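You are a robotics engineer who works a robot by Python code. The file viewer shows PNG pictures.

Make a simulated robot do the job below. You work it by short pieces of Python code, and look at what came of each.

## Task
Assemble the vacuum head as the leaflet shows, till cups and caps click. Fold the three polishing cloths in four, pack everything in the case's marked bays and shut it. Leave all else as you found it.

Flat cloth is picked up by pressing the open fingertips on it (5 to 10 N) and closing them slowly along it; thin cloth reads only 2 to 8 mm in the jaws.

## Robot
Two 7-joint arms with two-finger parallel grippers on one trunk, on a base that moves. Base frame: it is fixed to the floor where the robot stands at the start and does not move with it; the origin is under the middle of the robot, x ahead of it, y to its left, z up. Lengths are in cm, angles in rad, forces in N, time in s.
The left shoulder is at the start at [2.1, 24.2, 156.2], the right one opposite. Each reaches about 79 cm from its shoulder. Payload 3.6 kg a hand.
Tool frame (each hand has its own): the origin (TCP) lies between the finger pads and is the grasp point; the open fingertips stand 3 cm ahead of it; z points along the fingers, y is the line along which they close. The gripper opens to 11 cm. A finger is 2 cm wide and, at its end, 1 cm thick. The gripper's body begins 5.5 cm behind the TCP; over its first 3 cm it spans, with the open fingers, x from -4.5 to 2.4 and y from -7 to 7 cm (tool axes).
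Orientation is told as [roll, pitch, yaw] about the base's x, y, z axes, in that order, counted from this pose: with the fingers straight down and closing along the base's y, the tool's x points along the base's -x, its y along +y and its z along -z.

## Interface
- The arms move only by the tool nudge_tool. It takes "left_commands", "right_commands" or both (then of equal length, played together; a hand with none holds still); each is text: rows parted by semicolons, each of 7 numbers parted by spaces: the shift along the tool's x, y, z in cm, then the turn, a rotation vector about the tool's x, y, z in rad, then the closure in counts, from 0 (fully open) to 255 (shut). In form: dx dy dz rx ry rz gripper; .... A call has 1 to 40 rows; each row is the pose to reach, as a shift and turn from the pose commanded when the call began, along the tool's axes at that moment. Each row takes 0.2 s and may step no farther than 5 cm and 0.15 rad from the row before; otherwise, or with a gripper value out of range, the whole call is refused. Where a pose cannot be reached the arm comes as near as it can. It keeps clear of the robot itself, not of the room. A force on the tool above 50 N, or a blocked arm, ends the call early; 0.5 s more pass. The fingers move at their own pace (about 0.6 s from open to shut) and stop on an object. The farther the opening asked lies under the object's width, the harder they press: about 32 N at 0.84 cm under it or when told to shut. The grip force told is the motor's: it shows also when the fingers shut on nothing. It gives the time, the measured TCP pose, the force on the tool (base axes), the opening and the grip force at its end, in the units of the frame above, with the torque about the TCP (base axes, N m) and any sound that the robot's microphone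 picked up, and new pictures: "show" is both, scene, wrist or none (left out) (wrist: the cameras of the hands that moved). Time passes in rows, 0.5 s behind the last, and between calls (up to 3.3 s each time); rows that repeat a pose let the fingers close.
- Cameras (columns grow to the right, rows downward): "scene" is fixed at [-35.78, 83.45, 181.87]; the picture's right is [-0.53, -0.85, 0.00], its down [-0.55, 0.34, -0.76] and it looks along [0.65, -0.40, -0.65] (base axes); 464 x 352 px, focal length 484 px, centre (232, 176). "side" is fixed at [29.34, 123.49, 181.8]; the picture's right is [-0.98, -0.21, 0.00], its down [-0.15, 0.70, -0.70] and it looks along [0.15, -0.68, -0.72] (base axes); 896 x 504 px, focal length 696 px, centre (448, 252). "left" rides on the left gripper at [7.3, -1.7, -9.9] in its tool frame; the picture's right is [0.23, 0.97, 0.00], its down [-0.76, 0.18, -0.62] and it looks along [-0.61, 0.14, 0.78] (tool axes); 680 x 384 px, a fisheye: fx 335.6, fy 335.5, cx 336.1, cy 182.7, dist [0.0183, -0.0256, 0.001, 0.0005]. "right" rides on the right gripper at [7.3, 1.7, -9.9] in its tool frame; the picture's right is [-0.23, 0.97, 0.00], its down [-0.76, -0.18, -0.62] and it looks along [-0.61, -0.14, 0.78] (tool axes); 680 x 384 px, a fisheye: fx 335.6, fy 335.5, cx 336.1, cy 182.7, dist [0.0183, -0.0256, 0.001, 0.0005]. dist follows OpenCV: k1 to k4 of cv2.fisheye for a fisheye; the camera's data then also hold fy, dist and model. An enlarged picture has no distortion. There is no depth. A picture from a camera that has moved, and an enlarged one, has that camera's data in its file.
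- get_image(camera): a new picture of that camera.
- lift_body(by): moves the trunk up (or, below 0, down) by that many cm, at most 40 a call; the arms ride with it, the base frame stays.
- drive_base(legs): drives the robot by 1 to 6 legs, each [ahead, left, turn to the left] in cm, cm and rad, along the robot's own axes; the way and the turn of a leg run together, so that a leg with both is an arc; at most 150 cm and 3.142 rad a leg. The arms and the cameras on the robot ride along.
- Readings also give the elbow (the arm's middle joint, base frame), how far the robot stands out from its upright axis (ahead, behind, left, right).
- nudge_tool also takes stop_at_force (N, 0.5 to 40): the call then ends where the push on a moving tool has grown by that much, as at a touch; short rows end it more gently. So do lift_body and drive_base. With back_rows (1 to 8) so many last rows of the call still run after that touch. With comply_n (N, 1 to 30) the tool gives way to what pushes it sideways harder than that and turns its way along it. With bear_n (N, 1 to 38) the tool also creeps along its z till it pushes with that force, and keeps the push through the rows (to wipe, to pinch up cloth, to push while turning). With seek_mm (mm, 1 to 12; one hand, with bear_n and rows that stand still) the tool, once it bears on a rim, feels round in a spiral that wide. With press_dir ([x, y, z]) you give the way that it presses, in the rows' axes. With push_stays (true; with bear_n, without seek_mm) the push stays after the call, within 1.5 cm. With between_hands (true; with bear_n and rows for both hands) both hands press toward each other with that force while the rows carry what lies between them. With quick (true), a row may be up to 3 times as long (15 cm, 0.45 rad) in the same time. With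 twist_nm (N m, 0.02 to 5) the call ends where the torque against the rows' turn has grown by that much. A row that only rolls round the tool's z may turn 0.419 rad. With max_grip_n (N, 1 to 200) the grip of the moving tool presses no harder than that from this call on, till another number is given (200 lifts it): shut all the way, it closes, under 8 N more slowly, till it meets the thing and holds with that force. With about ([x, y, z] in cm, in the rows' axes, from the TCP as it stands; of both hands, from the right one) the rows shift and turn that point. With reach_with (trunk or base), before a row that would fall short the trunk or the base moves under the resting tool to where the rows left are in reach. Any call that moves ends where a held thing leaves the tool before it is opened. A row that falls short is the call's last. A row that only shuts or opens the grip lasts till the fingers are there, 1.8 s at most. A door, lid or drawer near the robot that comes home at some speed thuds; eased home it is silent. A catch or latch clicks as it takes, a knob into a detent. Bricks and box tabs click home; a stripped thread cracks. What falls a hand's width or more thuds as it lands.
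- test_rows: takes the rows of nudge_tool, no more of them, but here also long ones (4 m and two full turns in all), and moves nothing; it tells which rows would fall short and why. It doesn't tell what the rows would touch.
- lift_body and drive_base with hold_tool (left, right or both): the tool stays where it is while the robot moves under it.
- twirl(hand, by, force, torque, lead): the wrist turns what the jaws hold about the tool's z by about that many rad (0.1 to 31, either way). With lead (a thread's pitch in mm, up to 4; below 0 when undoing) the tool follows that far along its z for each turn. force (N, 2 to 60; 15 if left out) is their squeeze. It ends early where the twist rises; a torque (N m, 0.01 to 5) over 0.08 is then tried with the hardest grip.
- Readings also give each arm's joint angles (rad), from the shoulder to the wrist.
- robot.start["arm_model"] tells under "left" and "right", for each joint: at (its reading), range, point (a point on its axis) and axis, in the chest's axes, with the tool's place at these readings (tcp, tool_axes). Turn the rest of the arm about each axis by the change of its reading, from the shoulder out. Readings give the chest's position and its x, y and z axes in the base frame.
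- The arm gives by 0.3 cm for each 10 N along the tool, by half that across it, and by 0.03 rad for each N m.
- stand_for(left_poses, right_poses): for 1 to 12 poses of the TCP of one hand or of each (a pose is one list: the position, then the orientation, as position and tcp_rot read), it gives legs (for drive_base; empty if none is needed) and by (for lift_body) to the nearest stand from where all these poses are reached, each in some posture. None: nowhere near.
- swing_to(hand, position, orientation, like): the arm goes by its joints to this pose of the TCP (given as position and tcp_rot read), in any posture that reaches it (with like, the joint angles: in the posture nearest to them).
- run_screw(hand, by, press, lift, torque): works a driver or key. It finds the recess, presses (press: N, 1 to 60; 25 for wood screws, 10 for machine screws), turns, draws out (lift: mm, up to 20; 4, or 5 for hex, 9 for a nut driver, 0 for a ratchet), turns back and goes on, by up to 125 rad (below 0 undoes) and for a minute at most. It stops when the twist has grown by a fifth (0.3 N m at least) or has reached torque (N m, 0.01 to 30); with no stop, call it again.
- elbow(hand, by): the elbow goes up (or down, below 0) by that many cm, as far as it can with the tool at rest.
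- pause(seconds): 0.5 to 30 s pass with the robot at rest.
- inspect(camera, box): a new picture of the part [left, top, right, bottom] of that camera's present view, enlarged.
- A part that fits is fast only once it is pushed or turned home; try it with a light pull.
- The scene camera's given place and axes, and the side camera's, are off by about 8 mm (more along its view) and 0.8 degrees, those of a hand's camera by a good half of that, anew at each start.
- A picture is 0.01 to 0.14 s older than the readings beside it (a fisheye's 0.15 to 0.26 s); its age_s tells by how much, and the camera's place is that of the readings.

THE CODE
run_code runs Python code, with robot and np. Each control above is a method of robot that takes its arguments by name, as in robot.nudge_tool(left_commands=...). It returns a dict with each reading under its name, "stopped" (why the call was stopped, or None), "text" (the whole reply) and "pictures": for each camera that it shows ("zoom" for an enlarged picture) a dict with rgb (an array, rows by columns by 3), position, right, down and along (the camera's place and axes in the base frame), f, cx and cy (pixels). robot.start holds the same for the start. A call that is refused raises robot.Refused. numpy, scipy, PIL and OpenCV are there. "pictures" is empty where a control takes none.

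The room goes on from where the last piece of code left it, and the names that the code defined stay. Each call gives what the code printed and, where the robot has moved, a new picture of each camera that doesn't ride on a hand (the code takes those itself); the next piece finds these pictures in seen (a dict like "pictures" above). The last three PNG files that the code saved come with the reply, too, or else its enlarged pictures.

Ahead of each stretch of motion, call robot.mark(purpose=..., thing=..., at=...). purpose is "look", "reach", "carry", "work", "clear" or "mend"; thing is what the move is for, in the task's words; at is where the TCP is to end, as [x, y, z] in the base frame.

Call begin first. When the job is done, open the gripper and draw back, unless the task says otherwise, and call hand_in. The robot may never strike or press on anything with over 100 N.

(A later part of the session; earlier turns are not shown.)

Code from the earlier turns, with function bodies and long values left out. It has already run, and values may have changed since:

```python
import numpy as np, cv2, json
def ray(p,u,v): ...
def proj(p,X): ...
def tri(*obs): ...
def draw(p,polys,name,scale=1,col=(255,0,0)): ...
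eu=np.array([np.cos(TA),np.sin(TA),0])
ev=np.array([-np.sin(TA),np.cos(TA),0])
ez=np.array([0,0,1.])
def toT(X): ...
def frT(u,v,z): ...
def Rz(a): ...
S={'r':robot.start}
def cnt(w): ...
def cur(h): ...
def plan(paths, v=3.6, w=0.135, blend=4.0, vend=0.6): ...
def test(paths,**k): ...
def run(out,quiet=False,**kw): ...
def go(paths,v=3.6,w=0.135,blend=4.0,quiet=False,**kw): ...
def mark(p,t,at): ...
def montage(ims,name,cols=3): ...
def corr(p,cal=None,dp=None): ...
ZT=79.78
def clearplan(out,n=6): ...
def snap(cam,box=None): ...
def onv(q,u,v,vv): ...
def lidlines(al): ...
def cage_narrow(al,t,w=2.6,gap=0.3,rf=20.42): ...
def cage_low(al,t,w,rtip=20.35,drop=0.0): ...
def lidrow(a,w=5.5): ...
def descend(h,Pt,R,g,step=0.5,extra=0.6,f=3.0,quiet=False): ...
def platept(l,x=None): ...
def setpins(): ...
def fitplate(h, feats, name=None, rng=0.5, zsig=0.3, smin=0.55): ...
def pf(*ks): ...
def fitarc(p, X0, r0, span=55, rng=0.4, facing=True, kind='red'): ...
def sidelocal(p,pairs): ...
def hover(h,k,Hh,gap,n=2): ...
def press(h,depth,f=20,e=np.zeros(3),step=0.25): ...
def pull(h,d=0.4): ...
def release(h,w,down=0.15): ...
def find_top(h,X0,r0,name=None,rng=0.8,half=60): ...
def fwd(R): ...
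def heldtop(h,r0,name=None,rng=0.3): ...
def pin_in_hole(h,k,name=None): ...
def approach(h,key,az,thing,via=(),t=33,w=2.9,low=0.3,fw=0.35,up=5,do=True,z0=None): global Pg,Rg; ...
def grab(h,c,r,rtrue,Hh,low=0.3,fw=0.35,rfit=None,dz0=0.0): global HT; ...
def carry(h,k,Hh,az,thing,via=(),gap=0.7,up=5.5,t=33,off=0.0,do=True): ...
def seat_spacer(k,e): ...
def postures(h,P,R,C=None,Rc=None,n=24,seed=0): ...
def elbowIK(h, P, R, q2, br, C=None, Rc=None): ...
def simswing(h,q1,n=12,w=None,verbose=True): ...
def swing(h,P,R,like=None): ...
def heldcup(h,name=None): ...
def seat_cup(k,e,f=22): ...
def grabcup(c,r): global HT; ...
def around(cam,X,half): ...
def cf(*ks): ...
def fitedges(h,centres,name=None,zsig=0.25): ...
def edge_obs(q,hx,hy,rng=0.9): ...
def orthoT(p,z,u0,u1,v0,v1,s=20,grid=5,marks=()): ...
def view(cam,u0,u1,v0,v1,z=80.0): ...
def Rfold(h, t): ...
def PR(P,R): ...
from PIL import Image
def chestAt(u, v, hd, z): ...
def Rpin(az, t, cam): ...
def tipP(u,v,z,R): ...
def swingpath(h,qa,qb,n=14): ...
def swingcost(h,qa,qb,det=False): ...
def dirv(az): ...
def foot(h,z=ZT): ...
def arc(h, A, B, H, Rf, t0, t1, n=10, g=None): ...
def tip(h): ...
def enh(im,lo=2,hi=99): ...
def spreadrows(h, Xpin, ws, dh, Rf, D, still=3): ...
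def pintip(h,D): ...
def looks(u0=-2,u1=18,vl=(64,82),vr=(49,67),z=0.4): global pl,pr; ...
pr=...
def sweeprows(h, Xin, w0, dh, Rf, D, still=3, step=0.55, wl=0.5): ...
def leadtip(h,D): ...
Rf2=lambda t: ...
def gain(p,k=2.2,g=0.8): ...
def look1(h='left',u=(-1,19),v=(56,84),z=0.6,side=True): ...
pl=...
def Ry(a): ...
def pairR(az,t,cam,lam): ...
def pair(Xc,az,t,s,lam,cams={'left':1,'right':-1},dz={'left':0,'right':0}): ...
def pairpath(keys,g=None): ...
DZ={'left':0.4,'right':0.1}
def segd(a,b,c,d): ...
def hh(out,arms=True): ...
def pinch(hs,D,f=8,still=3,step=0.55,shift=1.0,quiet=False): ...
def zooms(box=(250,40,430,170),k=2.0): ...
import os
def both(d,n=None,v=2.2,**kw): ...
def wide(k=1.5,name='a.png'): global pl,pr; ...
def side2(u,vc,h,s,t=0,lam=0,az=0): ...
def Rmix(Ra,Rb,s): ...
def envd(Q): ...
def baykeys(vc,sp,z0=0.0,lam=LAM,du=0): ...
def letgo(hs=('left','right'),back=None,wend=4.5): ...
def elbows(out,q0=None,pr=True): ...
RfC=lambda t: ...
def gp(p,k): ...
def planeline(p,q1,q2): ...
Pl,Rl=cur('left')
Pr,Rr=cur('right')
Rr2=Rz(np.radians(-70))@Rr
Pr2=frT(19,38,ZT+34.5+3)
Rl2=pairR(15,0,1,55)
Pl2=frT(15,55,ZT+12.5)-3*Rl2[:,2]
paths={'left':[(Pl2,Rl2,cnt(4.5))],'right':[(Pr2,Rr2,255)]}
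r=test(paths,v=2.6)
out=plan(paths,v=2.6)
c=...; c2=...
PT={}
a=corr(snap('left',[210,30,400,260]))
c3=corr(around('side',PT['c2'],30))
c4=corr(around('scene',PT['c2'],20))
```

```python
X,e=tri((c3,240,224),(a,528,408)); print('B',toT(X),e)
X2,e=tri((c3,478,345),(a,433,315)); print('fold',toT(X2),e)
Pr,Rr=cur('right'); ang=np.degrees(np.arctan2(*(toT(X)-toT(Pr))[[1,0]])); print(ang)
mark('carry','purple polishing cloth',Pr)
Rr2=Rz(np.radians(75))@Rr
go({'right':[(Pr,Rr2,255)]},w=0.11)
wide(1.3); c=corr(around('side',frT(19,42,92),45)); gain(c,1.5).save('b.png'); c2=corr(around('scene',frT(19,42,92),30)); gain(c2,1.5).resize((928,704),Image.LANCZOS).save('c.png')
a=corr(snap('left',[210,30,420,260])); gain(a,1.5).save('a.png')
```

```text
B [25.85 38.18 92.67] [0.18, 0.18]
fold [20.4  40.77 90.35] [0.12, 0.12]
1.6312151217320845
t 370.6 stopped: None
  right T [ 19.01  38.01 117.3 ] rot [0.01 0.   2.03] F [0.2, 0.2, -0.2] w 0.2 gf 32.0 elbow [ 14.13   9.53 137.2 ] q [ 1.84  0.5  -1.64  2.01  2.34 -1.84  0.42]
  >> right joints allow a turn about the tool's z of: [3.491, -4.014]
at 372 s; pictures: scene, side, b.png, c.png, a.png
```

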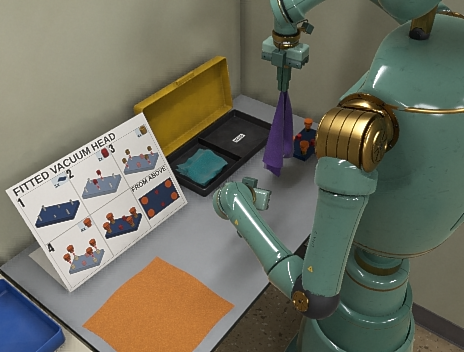

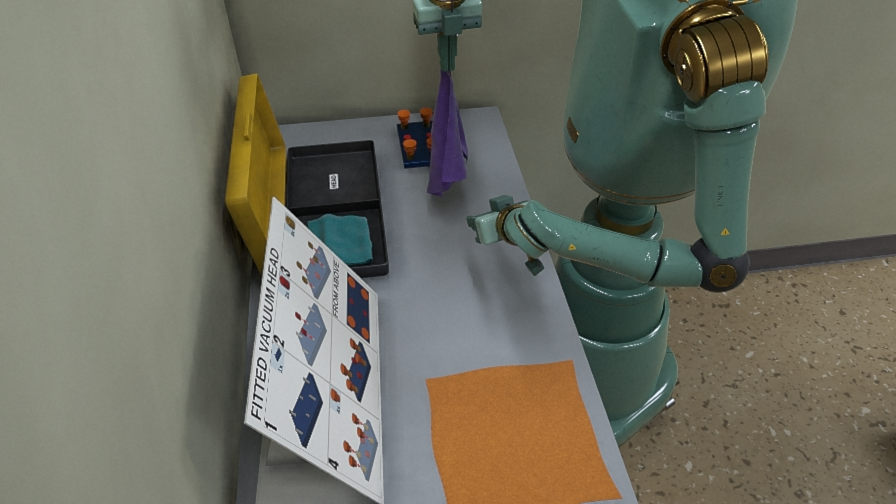

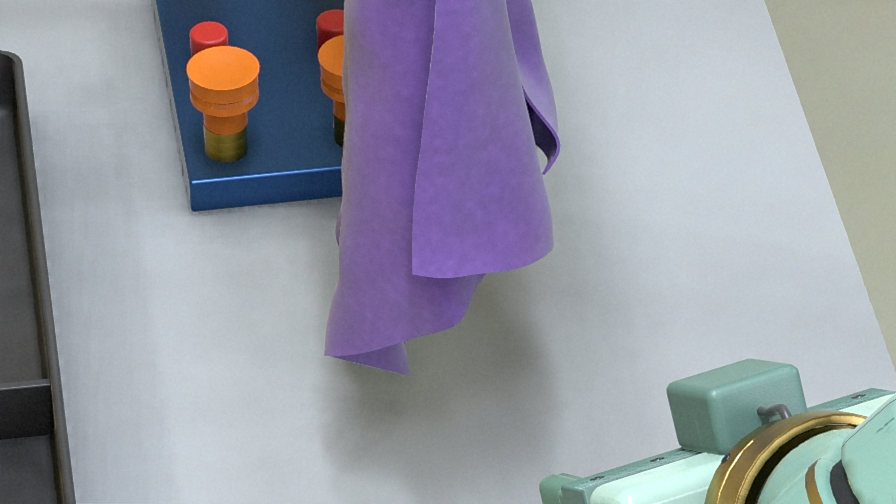

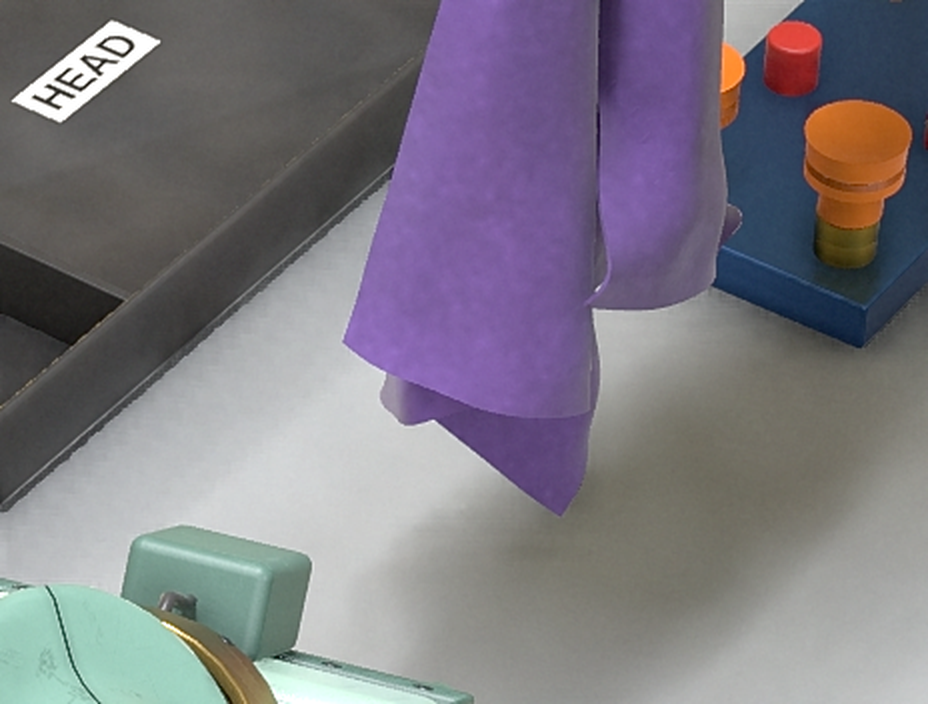

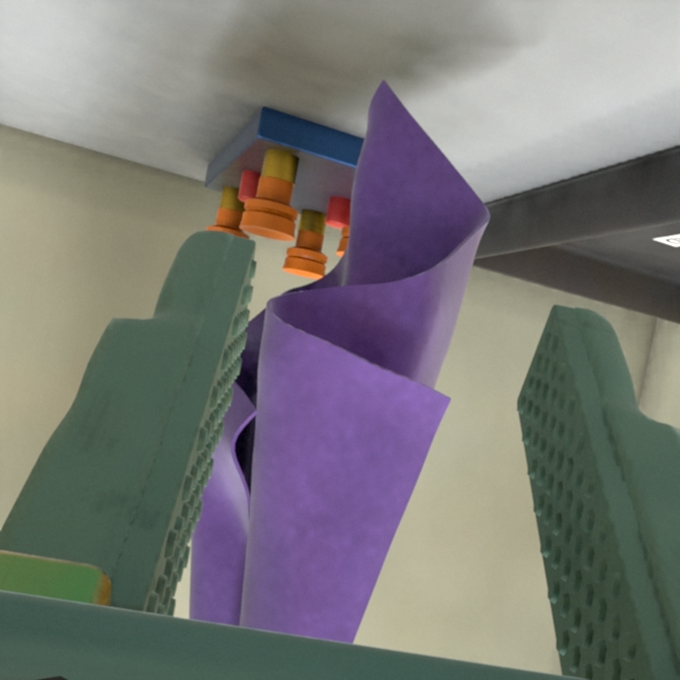

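```python
XB,e=tri((c,413,274),(c2,172,171),(a,449,398)); print('B',toT(XB),e)
XB2,e=tri((c,413,274),(c2,172,171)); print('B fixed cams',toT(XB2),e, 'left cam px',proj(a,XB2))
XF,e=tri((c,552,250),(a,270,302)); print('fold',toT(XF),e)
XG,e=tri((c,326,354),(a,487,213)); print('next fold',toT(XG),e)
o,n=planeline(a,(449,398),(353,640))
for s_ in((420,150),(432,20)):
    oo,d=ray(c2,*{(420,150):(186,124),(432,20):(215,10)}[s_]); X=oo+d*((o-oo)@n)/(d@n); o2,n2=planeline(c,(413,274),(432,20)); Y=oo+d*((o2-oo)@n2)/(d@n2); print('edge',toT(Y))
o,n=planeline(a,(449,398),(350,352))
for s_ in((205,190),(235,203)):
    oo,d=ray(c2,*s_); X=oo+d*((o-oo)@n)/(d@n); print('low edge',toT(X))
```

```text
B [20.82 44.48 92.98] [0.33, 0.09, 0.25]
B fixed cams [20.65 44.85 93.45] [0.13, 0.13] left cam px [439.04 418.52]
fold [15.48 41.77 91.18] [0.44, 0.44]
next fold [23.25 39.92 86.07] [0.01, 0.01]
edge [20.4  44.19 95.92]
edge [ 19.74  43.04 102.35]
low edge [19.15 44.19 92.35]
low edge [17.64 43.77 91.97]
at 372 s; pictures: none, as the robot has not moved
```

```python
Pr,Rr=cur('right'); Rq=Rz(np.radians(80)); Pr2=Pr+2*eu
XBp=Pr2+Rq@(frT(20.7,44.6,93.1)-Pr); print(toT(XBp))
Rl2=pairR(5,0,1,68); tp=XBp+1.3*ez-5.0*Rl2[:,2]
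paths={'left':[(tp-3*Rl2[:,2],Rl2,cnt(4.5))],'right':[(Pr2,Rq@Rr,255)]}
r=test(paths,w=0.11); out=plan(paths,w=0.11); elbows(out); clearplan(out,1)
if 'every row' in r['text']:
    mark('reach','purple polishing cloth',XBp); run(out)
    c=corr(around('side',XBp,45)); gain(c,1.5).save('b.png'); c2=corr(around('scene',XBp,30)); gain(c2,1.5).resize((928,704),Image.LANCZOS).save('c.png')
    a=corr(snap('left',[210,30,460,260])); gain(a,1.5).save('a.png')
```

```text
[14.81 40.82 93.1 ]
15 rows: every row is in reach
  left elbow v min 77.2 max 81.7 z min 100.9 end [-13.7   77.19 100.88] [-0.02  0.26 -0.36  1.96  1.67 -1.42 -0.74] err 0.00
  right elbow v min 9.5 max 10.3 z min 130.9 end [ 15.    10.31 130.9 ] [ 1.59  0.47 -1.37  1.93  2.38 -2.2  -0.82] err 0.00
  clearance: [('finger', 'purple', 10.66)]
  clearance: [('cam', 'wallR', 29.69)]
t 377.0 stopped: None
  left T [14.1  48.2  97.39] rot [ 0.   -1.19 -1.11] F [0.3, 0.3, -0.3] w 4.56 gf 0.0 elbow [-13.63  77.57 100.92] q [-0.02  0.27 -0.36  1.97  1.67 -1.41 -0.73]
  right T [ 21.06  37.96 117.24] rot [ 0.01  0.   -2.85] F [0.0, 0.3, -0.2] w 0.2 gf 32.0 elbow [ 14.95  10.27 130.99] q [ 1.6   0.47 -1.38  1.93  2.38 -2.19 -0.82]
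  >> left joints allow a turn about the tool's z of: [2.269, -3.665]
  >> right joints allow a turn about the tool's z of: [4.887, -2.618]
at 378 s; pictures: scene, side, b.png, c.png, a.png
```

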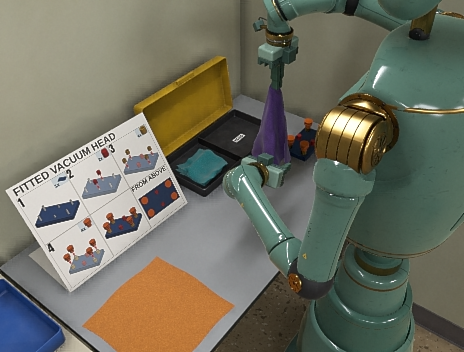

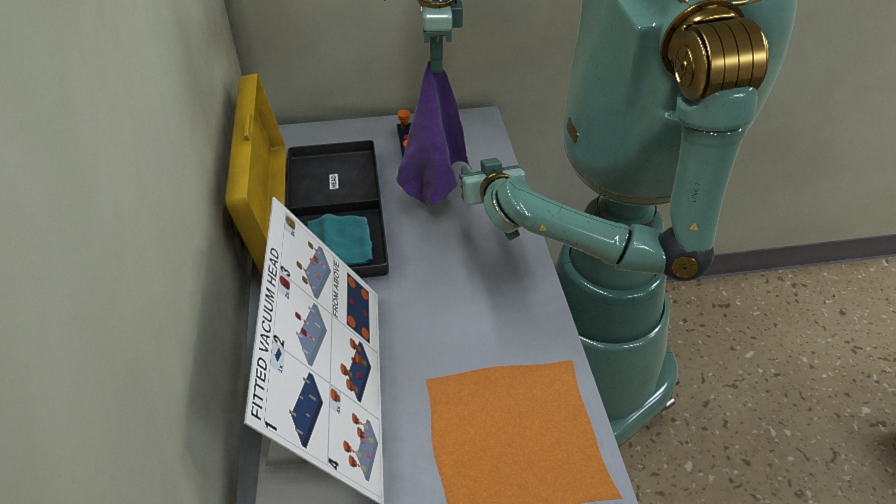

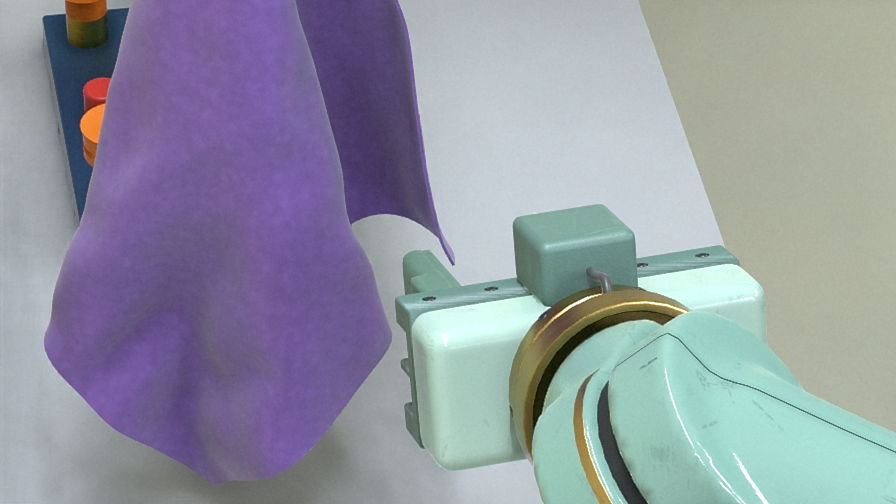

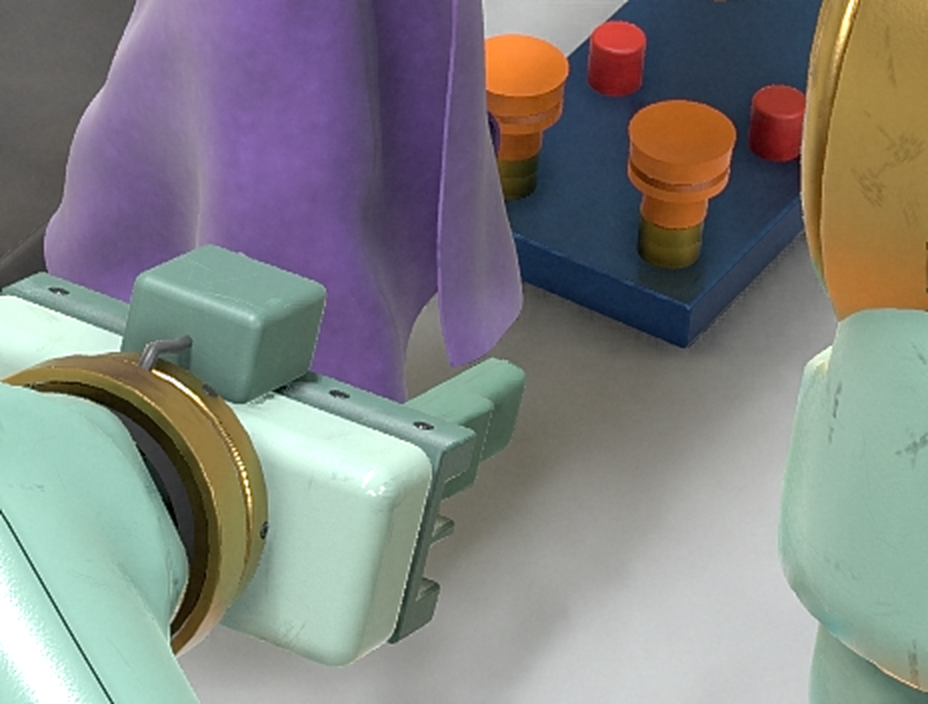

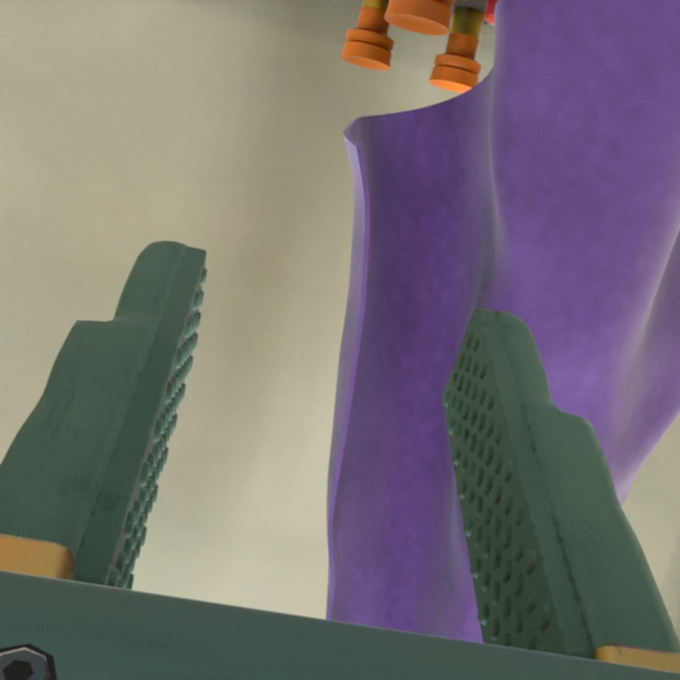

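```python
XB,e=tri((c,454,264),(c2,225,183),(a,345,134)); P,R=cur('left'); print('B',toT(XB),e,'tool',(R.T@(XB-P)).round(2))
X1,e=tri((c,454,264),(a,345,134)); X2,e2=tri((c2,225,183),(a,345,134)); print((R.T@(X1-P)).round(2),e,(R.T@(X2-P)).round(2),e2)
b=(R.T@((X1+X2)/2-P))
# the corner is to lie at tool (1.35,0,0.9): 2.1 cm inside the tips, just beside the finger's outer edge
d=b-np.array([1.2,-0.1,0.9]); print(d)
Q=P+R@d; out=plan({'left':[(P+R@(d*[0.9,1,0.35]),R,None),(Q,R,None)]},v=1.6,blend=1.0)
mark('reach','purple polishing cloth',Q); run(out)
a=corr(snap('left',[210,30,460,260])); gain(a,1.5).save('a.png')
c2=corr(around('scene',XB,30)); gain(c2,1.5).resize((928,704),Image.LANCZOS).save('c.png')
```

```text
B [14.72 40.98 92.67] [0.06, 0.2, 0.18] tool [ 1.65 -0.01  8.49]
[ 1.68 -0.13  8.79] [0.02, 0.02] [1.68 0.01 8.48] [0.19, 0.19]
[0.48 0.04 7.74]
t 379.7 stopped: None
  left T [14.8  41.23 94.05] rot [-0.   -1.19 -1.11] F [0.4, 0.4, -0.4] w 4.56 gf 0.0 elbow [-12.63  71.59 100.09] q [ 0.02  0.08 -0.45  1.78  1.5  -1.33 -0.83]
  >> left joints allow a turn about the tool's z of: [2.094, -3.84]
at 380 s; pictures: scene, side, a.png, c.png
```

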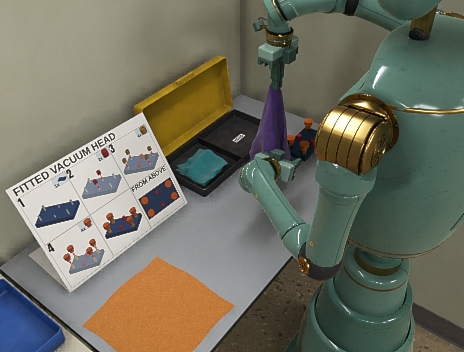

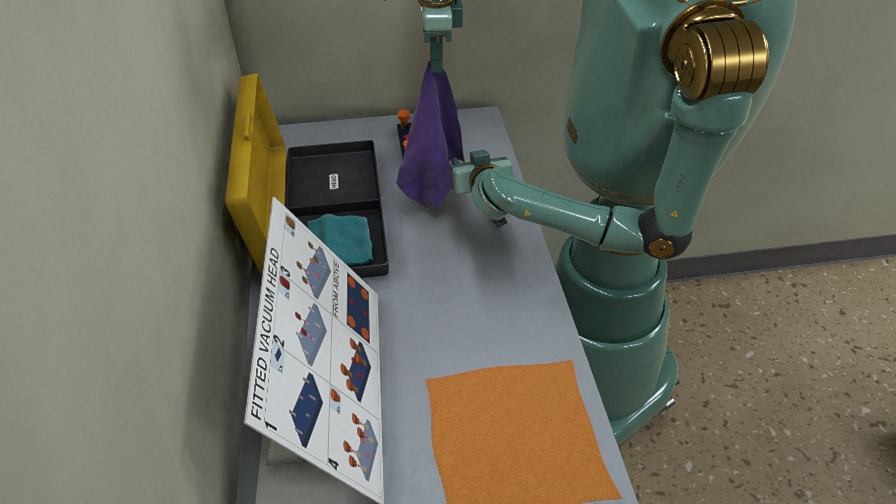

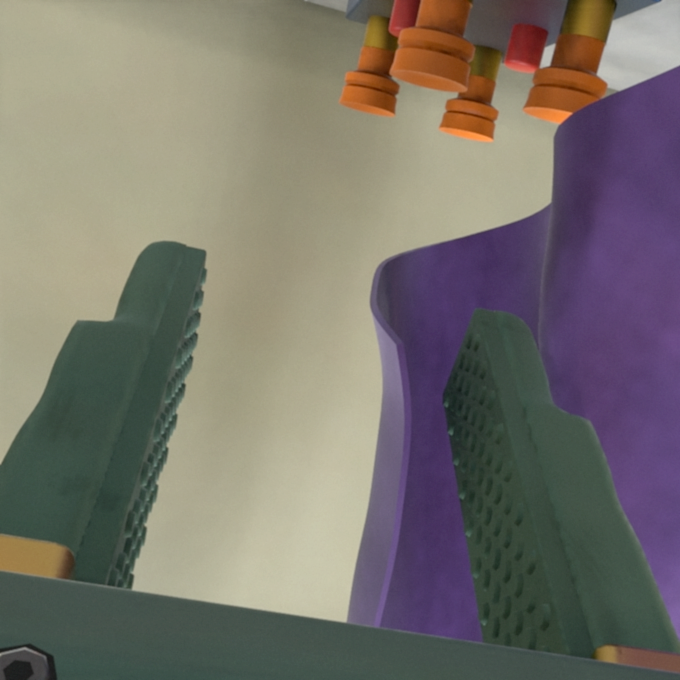

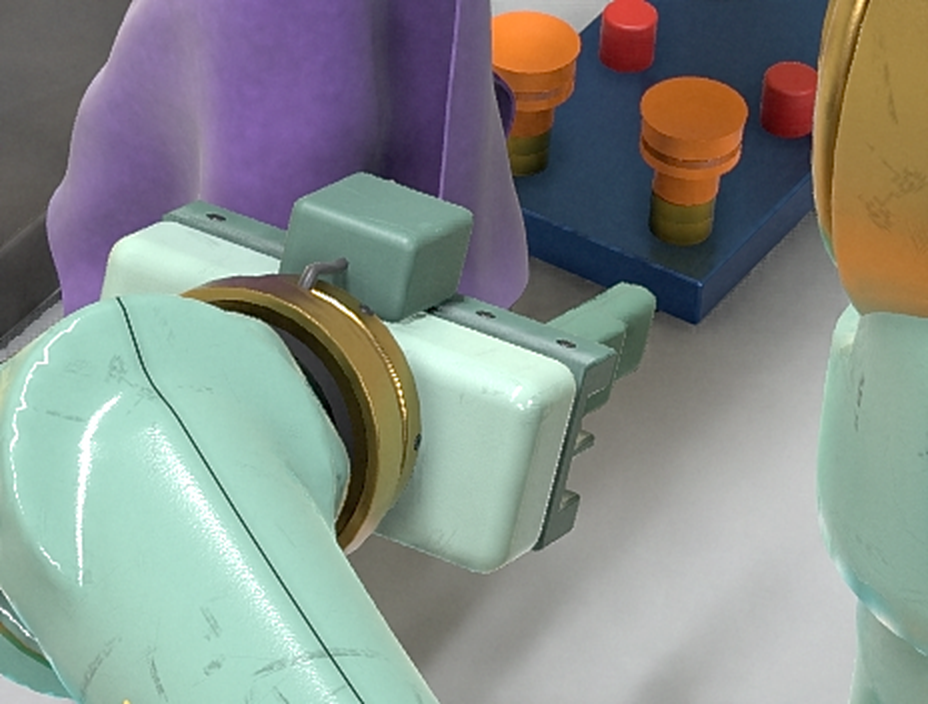

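```python
P,R=cur('left'); o,d=ray(a,400,342); ot,dt=R.T@(o-P),R.T@d
for z in (0.5,1,1.5): print((ot+dt*(z-ot[2])/dt[2]).round(2))
Q=P+R@np.array([0.1,0.6,0.3])
mark('reach','purple polishing cloth',Q)
r=run({'left':[(P+(Q-P)*0.5,R,cnt(3.4)),(Q,R,cnt(2.2)),(Q,R,255),(Q,R,255),(Q,R,255)]})
a=corr(snap('left',[210,30,460,260])); gain(a,1.5).save('a.png')
Pl,Rl=cur('left'); Pr,Rr=cur('right')
K2=side2(14,48.5,27.5,22,lam=8)
tl=tip('left'); tr=tip('right'); print(np.linalg.norm(tl-tr))
paths={'left':[],'right':[]}
for s in (0.33,0.66,1):
    a0=np.degrees(np.arctan2(tr[2]-tl[2],toT(tl)[1]-toT(tr)[1])); an=np.radians(a0*(1-s)); L=20.8
    cen=(tl+tr)/2*(1-s)+frT(14,48.5,ZT+27.5)*s; dv=ev*np.cos(an)-ez*np.sin(an)+eu*(toT(tl)[0]-toT(tr)[0])/L*(1-s); dv/=np.linalg.norm(dv)
    for h,sg,R0_ in(('left',1,Rl),('right',-1,Rr)):
        Rk=Rmix(R0_,K2[h][1],s); paths[h].append((cen+sg*dv*L/2-3*Rk[:,2]+s*DZ[h]*ez,Rk,255))
r=test(paths,blend=0); out=plan(paths,blend=0); hh(out); elbows(out)
```

```text
[1.48 0.71 0.5 ]
[1.2  0.81 1.  ]
[0.92 0.92 1.5 ]
t 381.6 stopped: None
  left T [15.44 41.05 93.81] rot [-0.   -1.19 -1.11] F [0.3, 0.4, 0.1] w 0.2 gf 32.3 elbow [-12.08  71.36 100.12] q [ 0.04  0.07 -0.45  1.75  1.5  -1.33 -0.84]
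  >> left joints allow a turn about the tool's z of: [2.094, -3.84]
22.21221671805242
13 rows: every row is in reach
  hand-hand gap (14.63, 11) forearm gap (16.92, 12)
  left elbow v min 72.5 max 88.1 z min 100.2 end [  8.24  88.08 118.43] [ 1.04  0.68 -1.    2.32  2.23 -2.35  0.77] err 0.00
  right elbow v min 5.5 max 9.9 z min 130.2 end [ 12.95   6.13 130.18] [ 1.59  0.62 -1.61  2.26  2.01 -1.68  0.58] err 0.00
at 382 s; pictures: scene, side, a.png
```

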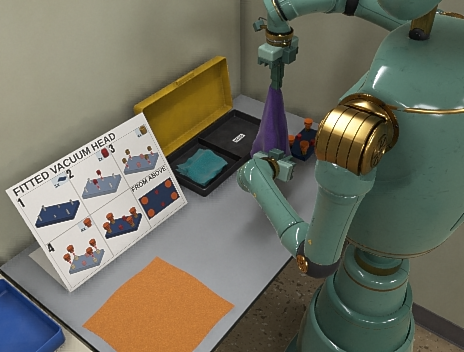

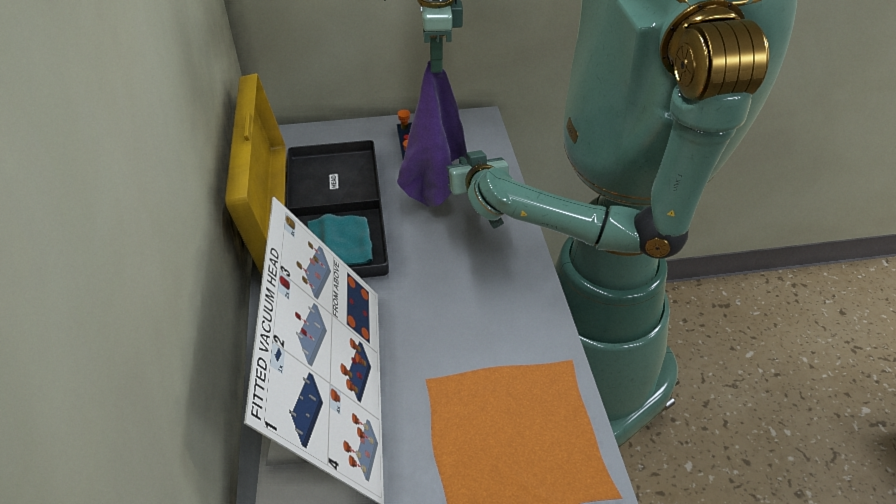

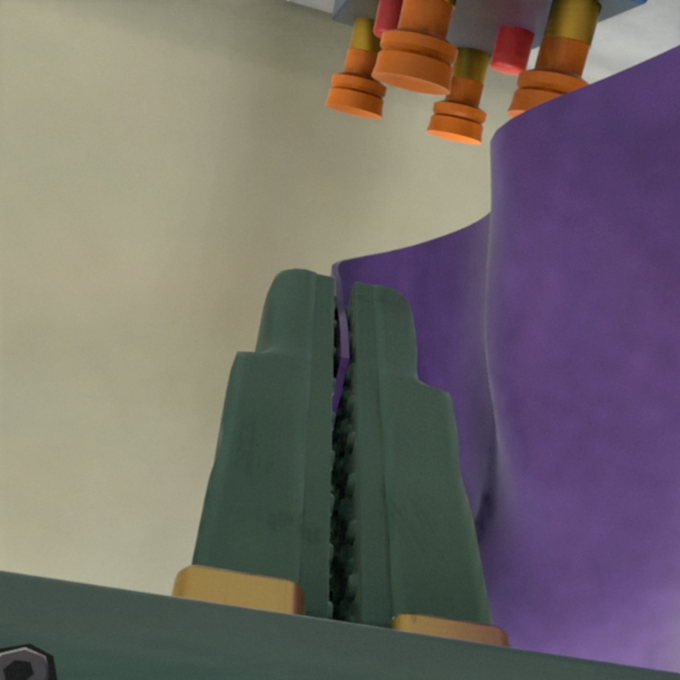

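```python
for h in paths: paths[h]=[(P+ev*1.2*(i+1)/3,R,g) for i,(P,R,g) in enumerate(paths[h])]
out=plan(paths,blend=0); elbows(out)
mark('work','purple polishing cloth',paths['left'][-1][0]); run(out)
wide(1.3); c=corr(around('side',frT(14,49,93),85)); gain(c,1.5).save('b.png'); c2=corr(around('scene',frT(14,49,93),55)); gain(c2,1.5).save('c.png')
```

```text
left elbow v min 72.5 max 89.1 z min 100.2 end [  7.43  89.13 118.52] [ 1.03  0.72 -0.98  2.33  2.23 -2.34  0.73] err 0.00
  right elbow v min 6.2 max 9.9 z min 130.3 end [ 13.61   7.32 130.32] [ 1.6   0.58 -1.62  2.24  2.   -1.68  0.6 ] err 0.00
t 385.4 stopped: None
  left T [ 13.9   60.5  110.68] rot [ 0.   -0.14 -1.19] F [0.9, 0.1, -0.3] w 0.2 gf 32.1 elbow [  7.47  89.29 118.71] q [ 1.03  0.73 -0.99  2.34  2.23 -2.32  0.73]
  right T [ 13.96  38.97 110.42] rot [ 0.   -0.14  1.94] F [-0.1, 1.2, -0.1] w 0.2 gf 31.8 elbow [ 13.66   7.44 130.39] q [ 1.6   0.58 -1.62  2.24  2.01 -1.68  0.6 ]
  >> left joints allow a turn about the tool's z of: [4.014, -2.443]
  >> right joints allow a turn about the tool's z of: [3.142, -4.189]
at 386 s; pictures: scene, side, a.png, b.png, c.png
```

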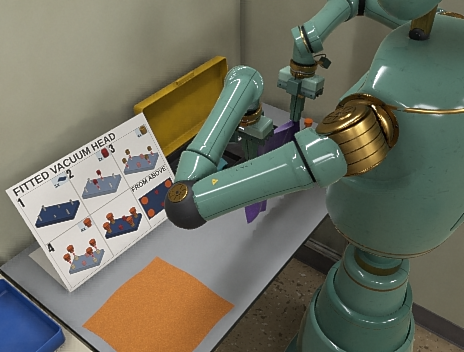

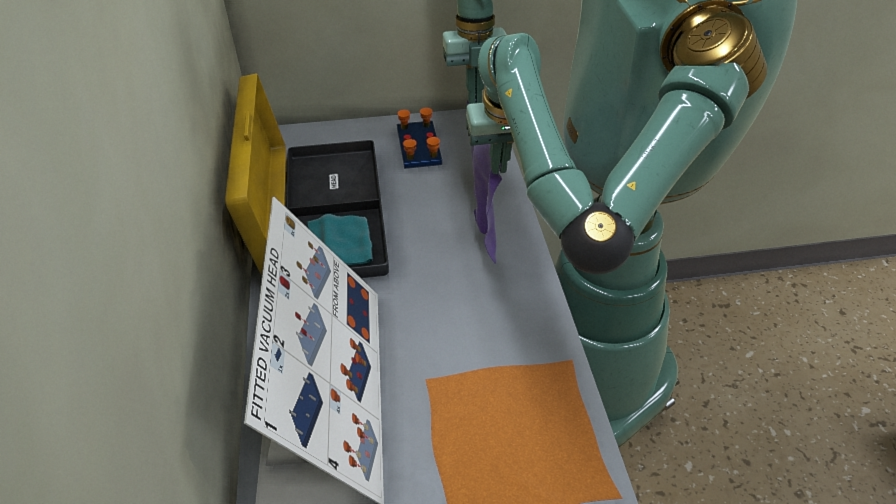

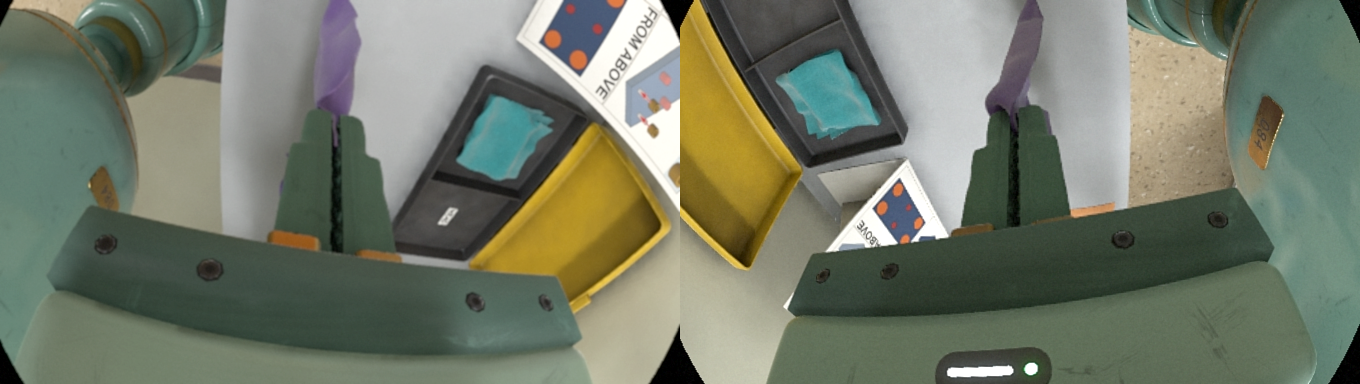

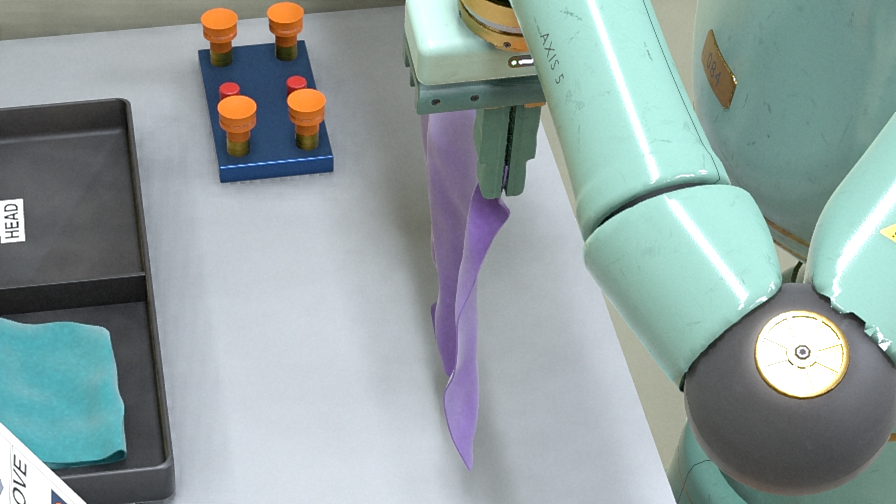

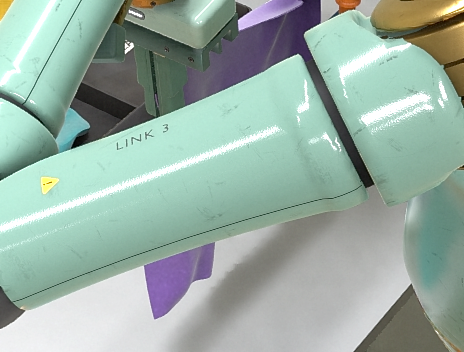

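```python
a=snap('left',[270,0,400,150]); b=snap('right',[270,0,400,150]); montage([gain(a,1.8),gain(b,2.0)],'a.png',2)
c2=corr(around('scene',tip('right')+3*ev-3*ez,24)); gain(c2,1.5).resize((928,704),Image.LANCZOS).save('c.png')
print(toT(tri((c,469,470),(corr(around('scene',frT(14,49,93),55)),155,319))[0]))
```

```text
[14.45 59.96 83.9 ]
at 388 s; pictures: a.png, c.png
```

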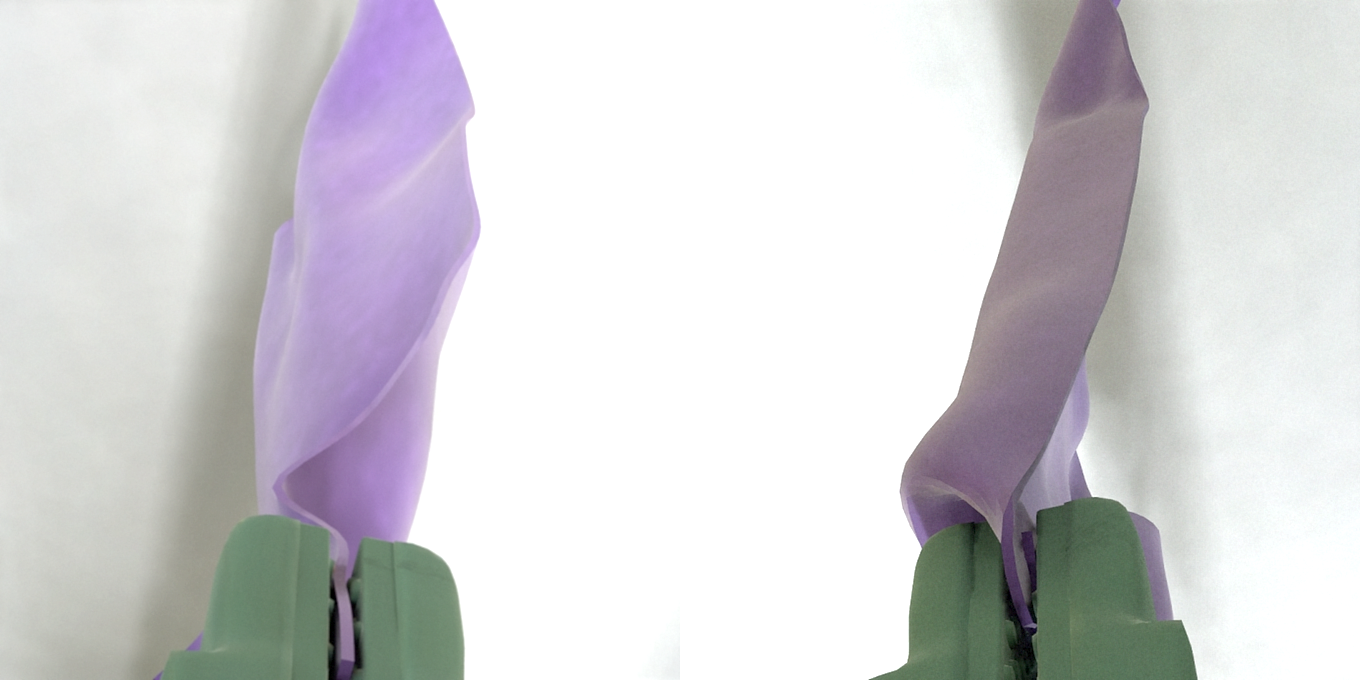

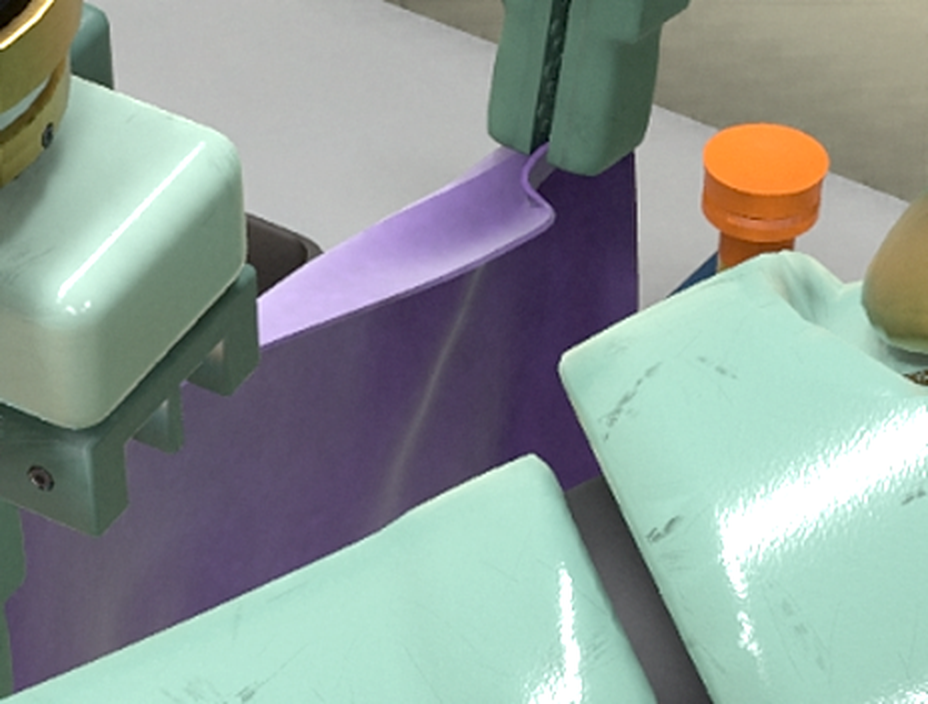

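```python
Pl,Rl=cur('left'); Pr,Rr=cur('right'); tl=tip('left'); F0=np.array(S['r']['left_ft_force'])
rows=[]
for s in np.linspace(0,1,7)[1:]:
    R=pairR(0,0,1,8-8*s); rows.append((tl+ev*2.4*s-3*R[:,2],R,255))
mark('work','purple polishing cloth',rows[-1][0]); r=run({'left':rows},stop_at_force=2.0)
print(toT(tip('left')),toT(tip('right')),r['right_ft_force'])
c=corr(around('side',frT(14,49,93),85)); gain(c,1.5).save('b.png'); c2=corr(around('scene',frT(14,49,93),55)); gain(c2,1.5).save('c.png')
```

```text
t 389.1 stopped: stopped in row 4 (left hand): the force on the tool changed by as much as was asked; the commanded pose now lies on the row's line, as far along as the tool got
  left T [ 13.9   61.15 110.71] rot [ 0.   -0.07 -1.2 ] F [1.1, -1.1, -0.8] w 0.2 gf 32.0 elbow [  8.2   89.23 120.21] q [ 1.11  0.73 -1.07  2.33  2.27 -2.36  0.78]
  >> left joints allow a turn about the tool's z of: [4.014, -2.443]
  >> stopped in row 4 (left hand): the force on the tool changed by as much as was asked; the commanded pose now lies on the row's line, as far along as the tool got
[ 13.9   60.94 107.72] [ 13.95  39.4  107.45] [-0.7, 2.2, 0.1]
at 390 s; pictures: scene, side, b.png, c.png
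```

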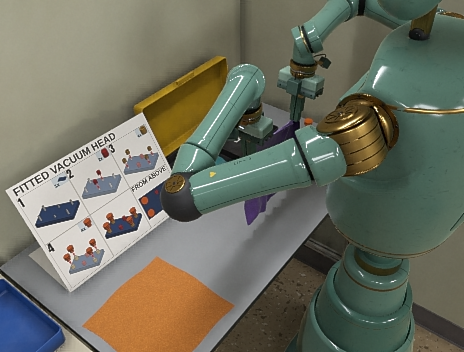

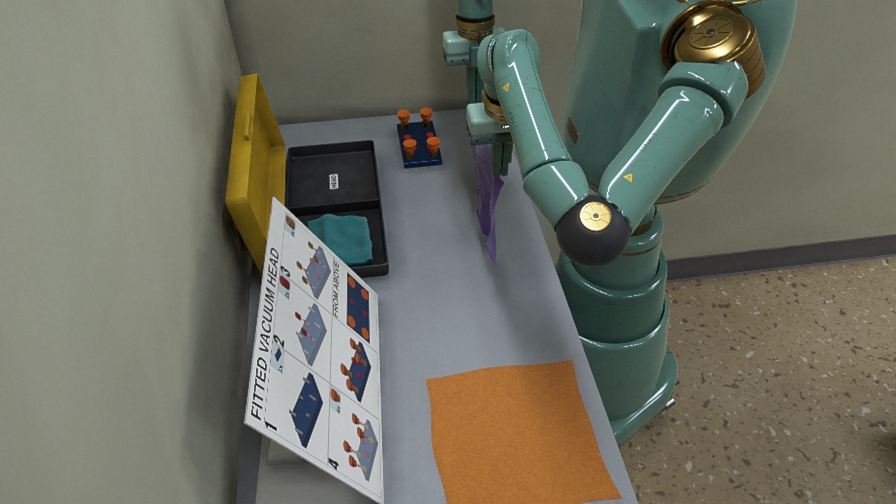

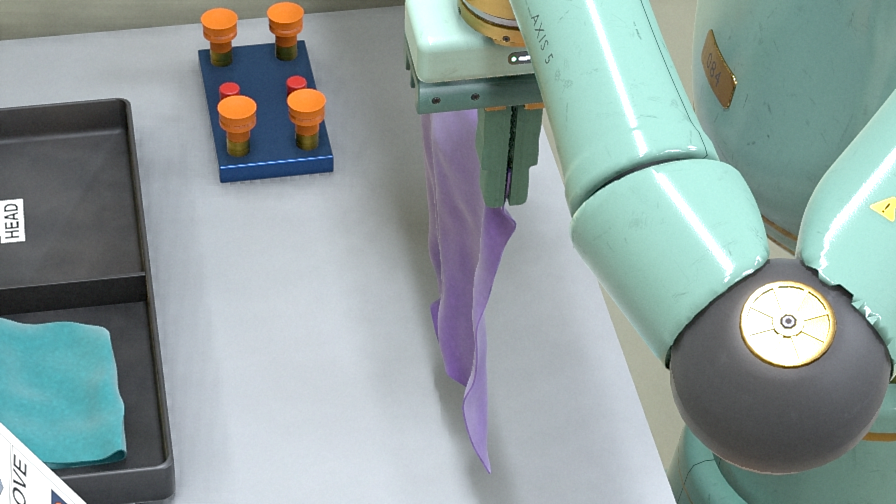

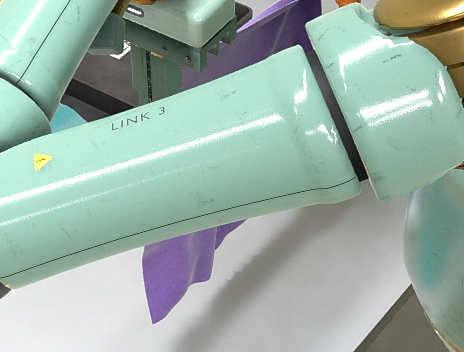

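```python
def side3(u,vc,h,s,t=0,lams=(4,8),az=0):
    l=np.cross(ez,dirv(az)); o={}
    for hd,c_,lam in(('left',1,lams[0]),('right',-1,lams[1])):
        R=pairR(az,t,c_,lam); o[hd]=(frT(u,vc,ZT+h)+c_*l*s/2+DZ[hd]*ez-3*R[:,2],R)
    return o
VC=50.2; SP=21.3
keys=[side3(9.3,VC,26.3,SP),side3(11.5,VC,23.7,SP),side3(17.5,VC,19.6,SP),side3(26.0,VC,11.0,SP)]
paths=pairpath(keys); r=test(paths,v=2.0,blend=1.5); out=plan(paths,v=2.0,blend=1.5); elbows(out)
if 'every row' in r['text']:
    mark('work','purple polishing cloth',paths['left'][-1][0]); run(out)
    wide(); c=view('side',8,30,35,65); gain(c,1.3).save('b.png')
    a=orthoT(pl,ZT+0.2,6,30,34,66,s=24,grid=2); b=orthoT(pr,ZT+0.2,6,30,34,66,s=24,grid=2); montage([a,b],'c.png',2)
```

```text
15 rows: every row is in reach
  left elbow v min 81.4 max 89.7 z min 108.8 end [  4.63  81.4  108.81] [ 0.68  0.43 -0.81  1.66  1.55 -2.17 -0.01] err 0.00
  right elbow v min 7.5 max 11.5 z min 119.6 end [ 13.05  11.55 119.61] [ 1.22  0.43 -1.62  1.57  1.67 -1.47  0.03] err 0.00
t 393.3 stopped: None
  left T [25.93 61.12 94.16] rot [-0.   -0.07 -1.2 ] F [0.6, -0.1, -0.4] w 0.2 gf 31.6 elbow [  4.8   81.86 109.21] q [ 0.7   0.45 -0.84  1.67  1.56 -2.15 -0.  ]
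  right T [26.04 39.18 93.88] rot [ 0.01 -0.14  1.94] F [-0.3, 0.9, 0.0] w 0.2 gf 31.9 elbow [ 13.13  11.62 119.81] q [ 1.23  0.43 -1.63  1.57  1.68 -1.46  0.03]
  >> left joints allow a turn about the tool's z of: [2.967, -2.967]
  >> right joints allow a turn about the tool's z of: [2.967, -2.967]
at 394 s; pictures: scene, side, a.png, b.png, c.png
```

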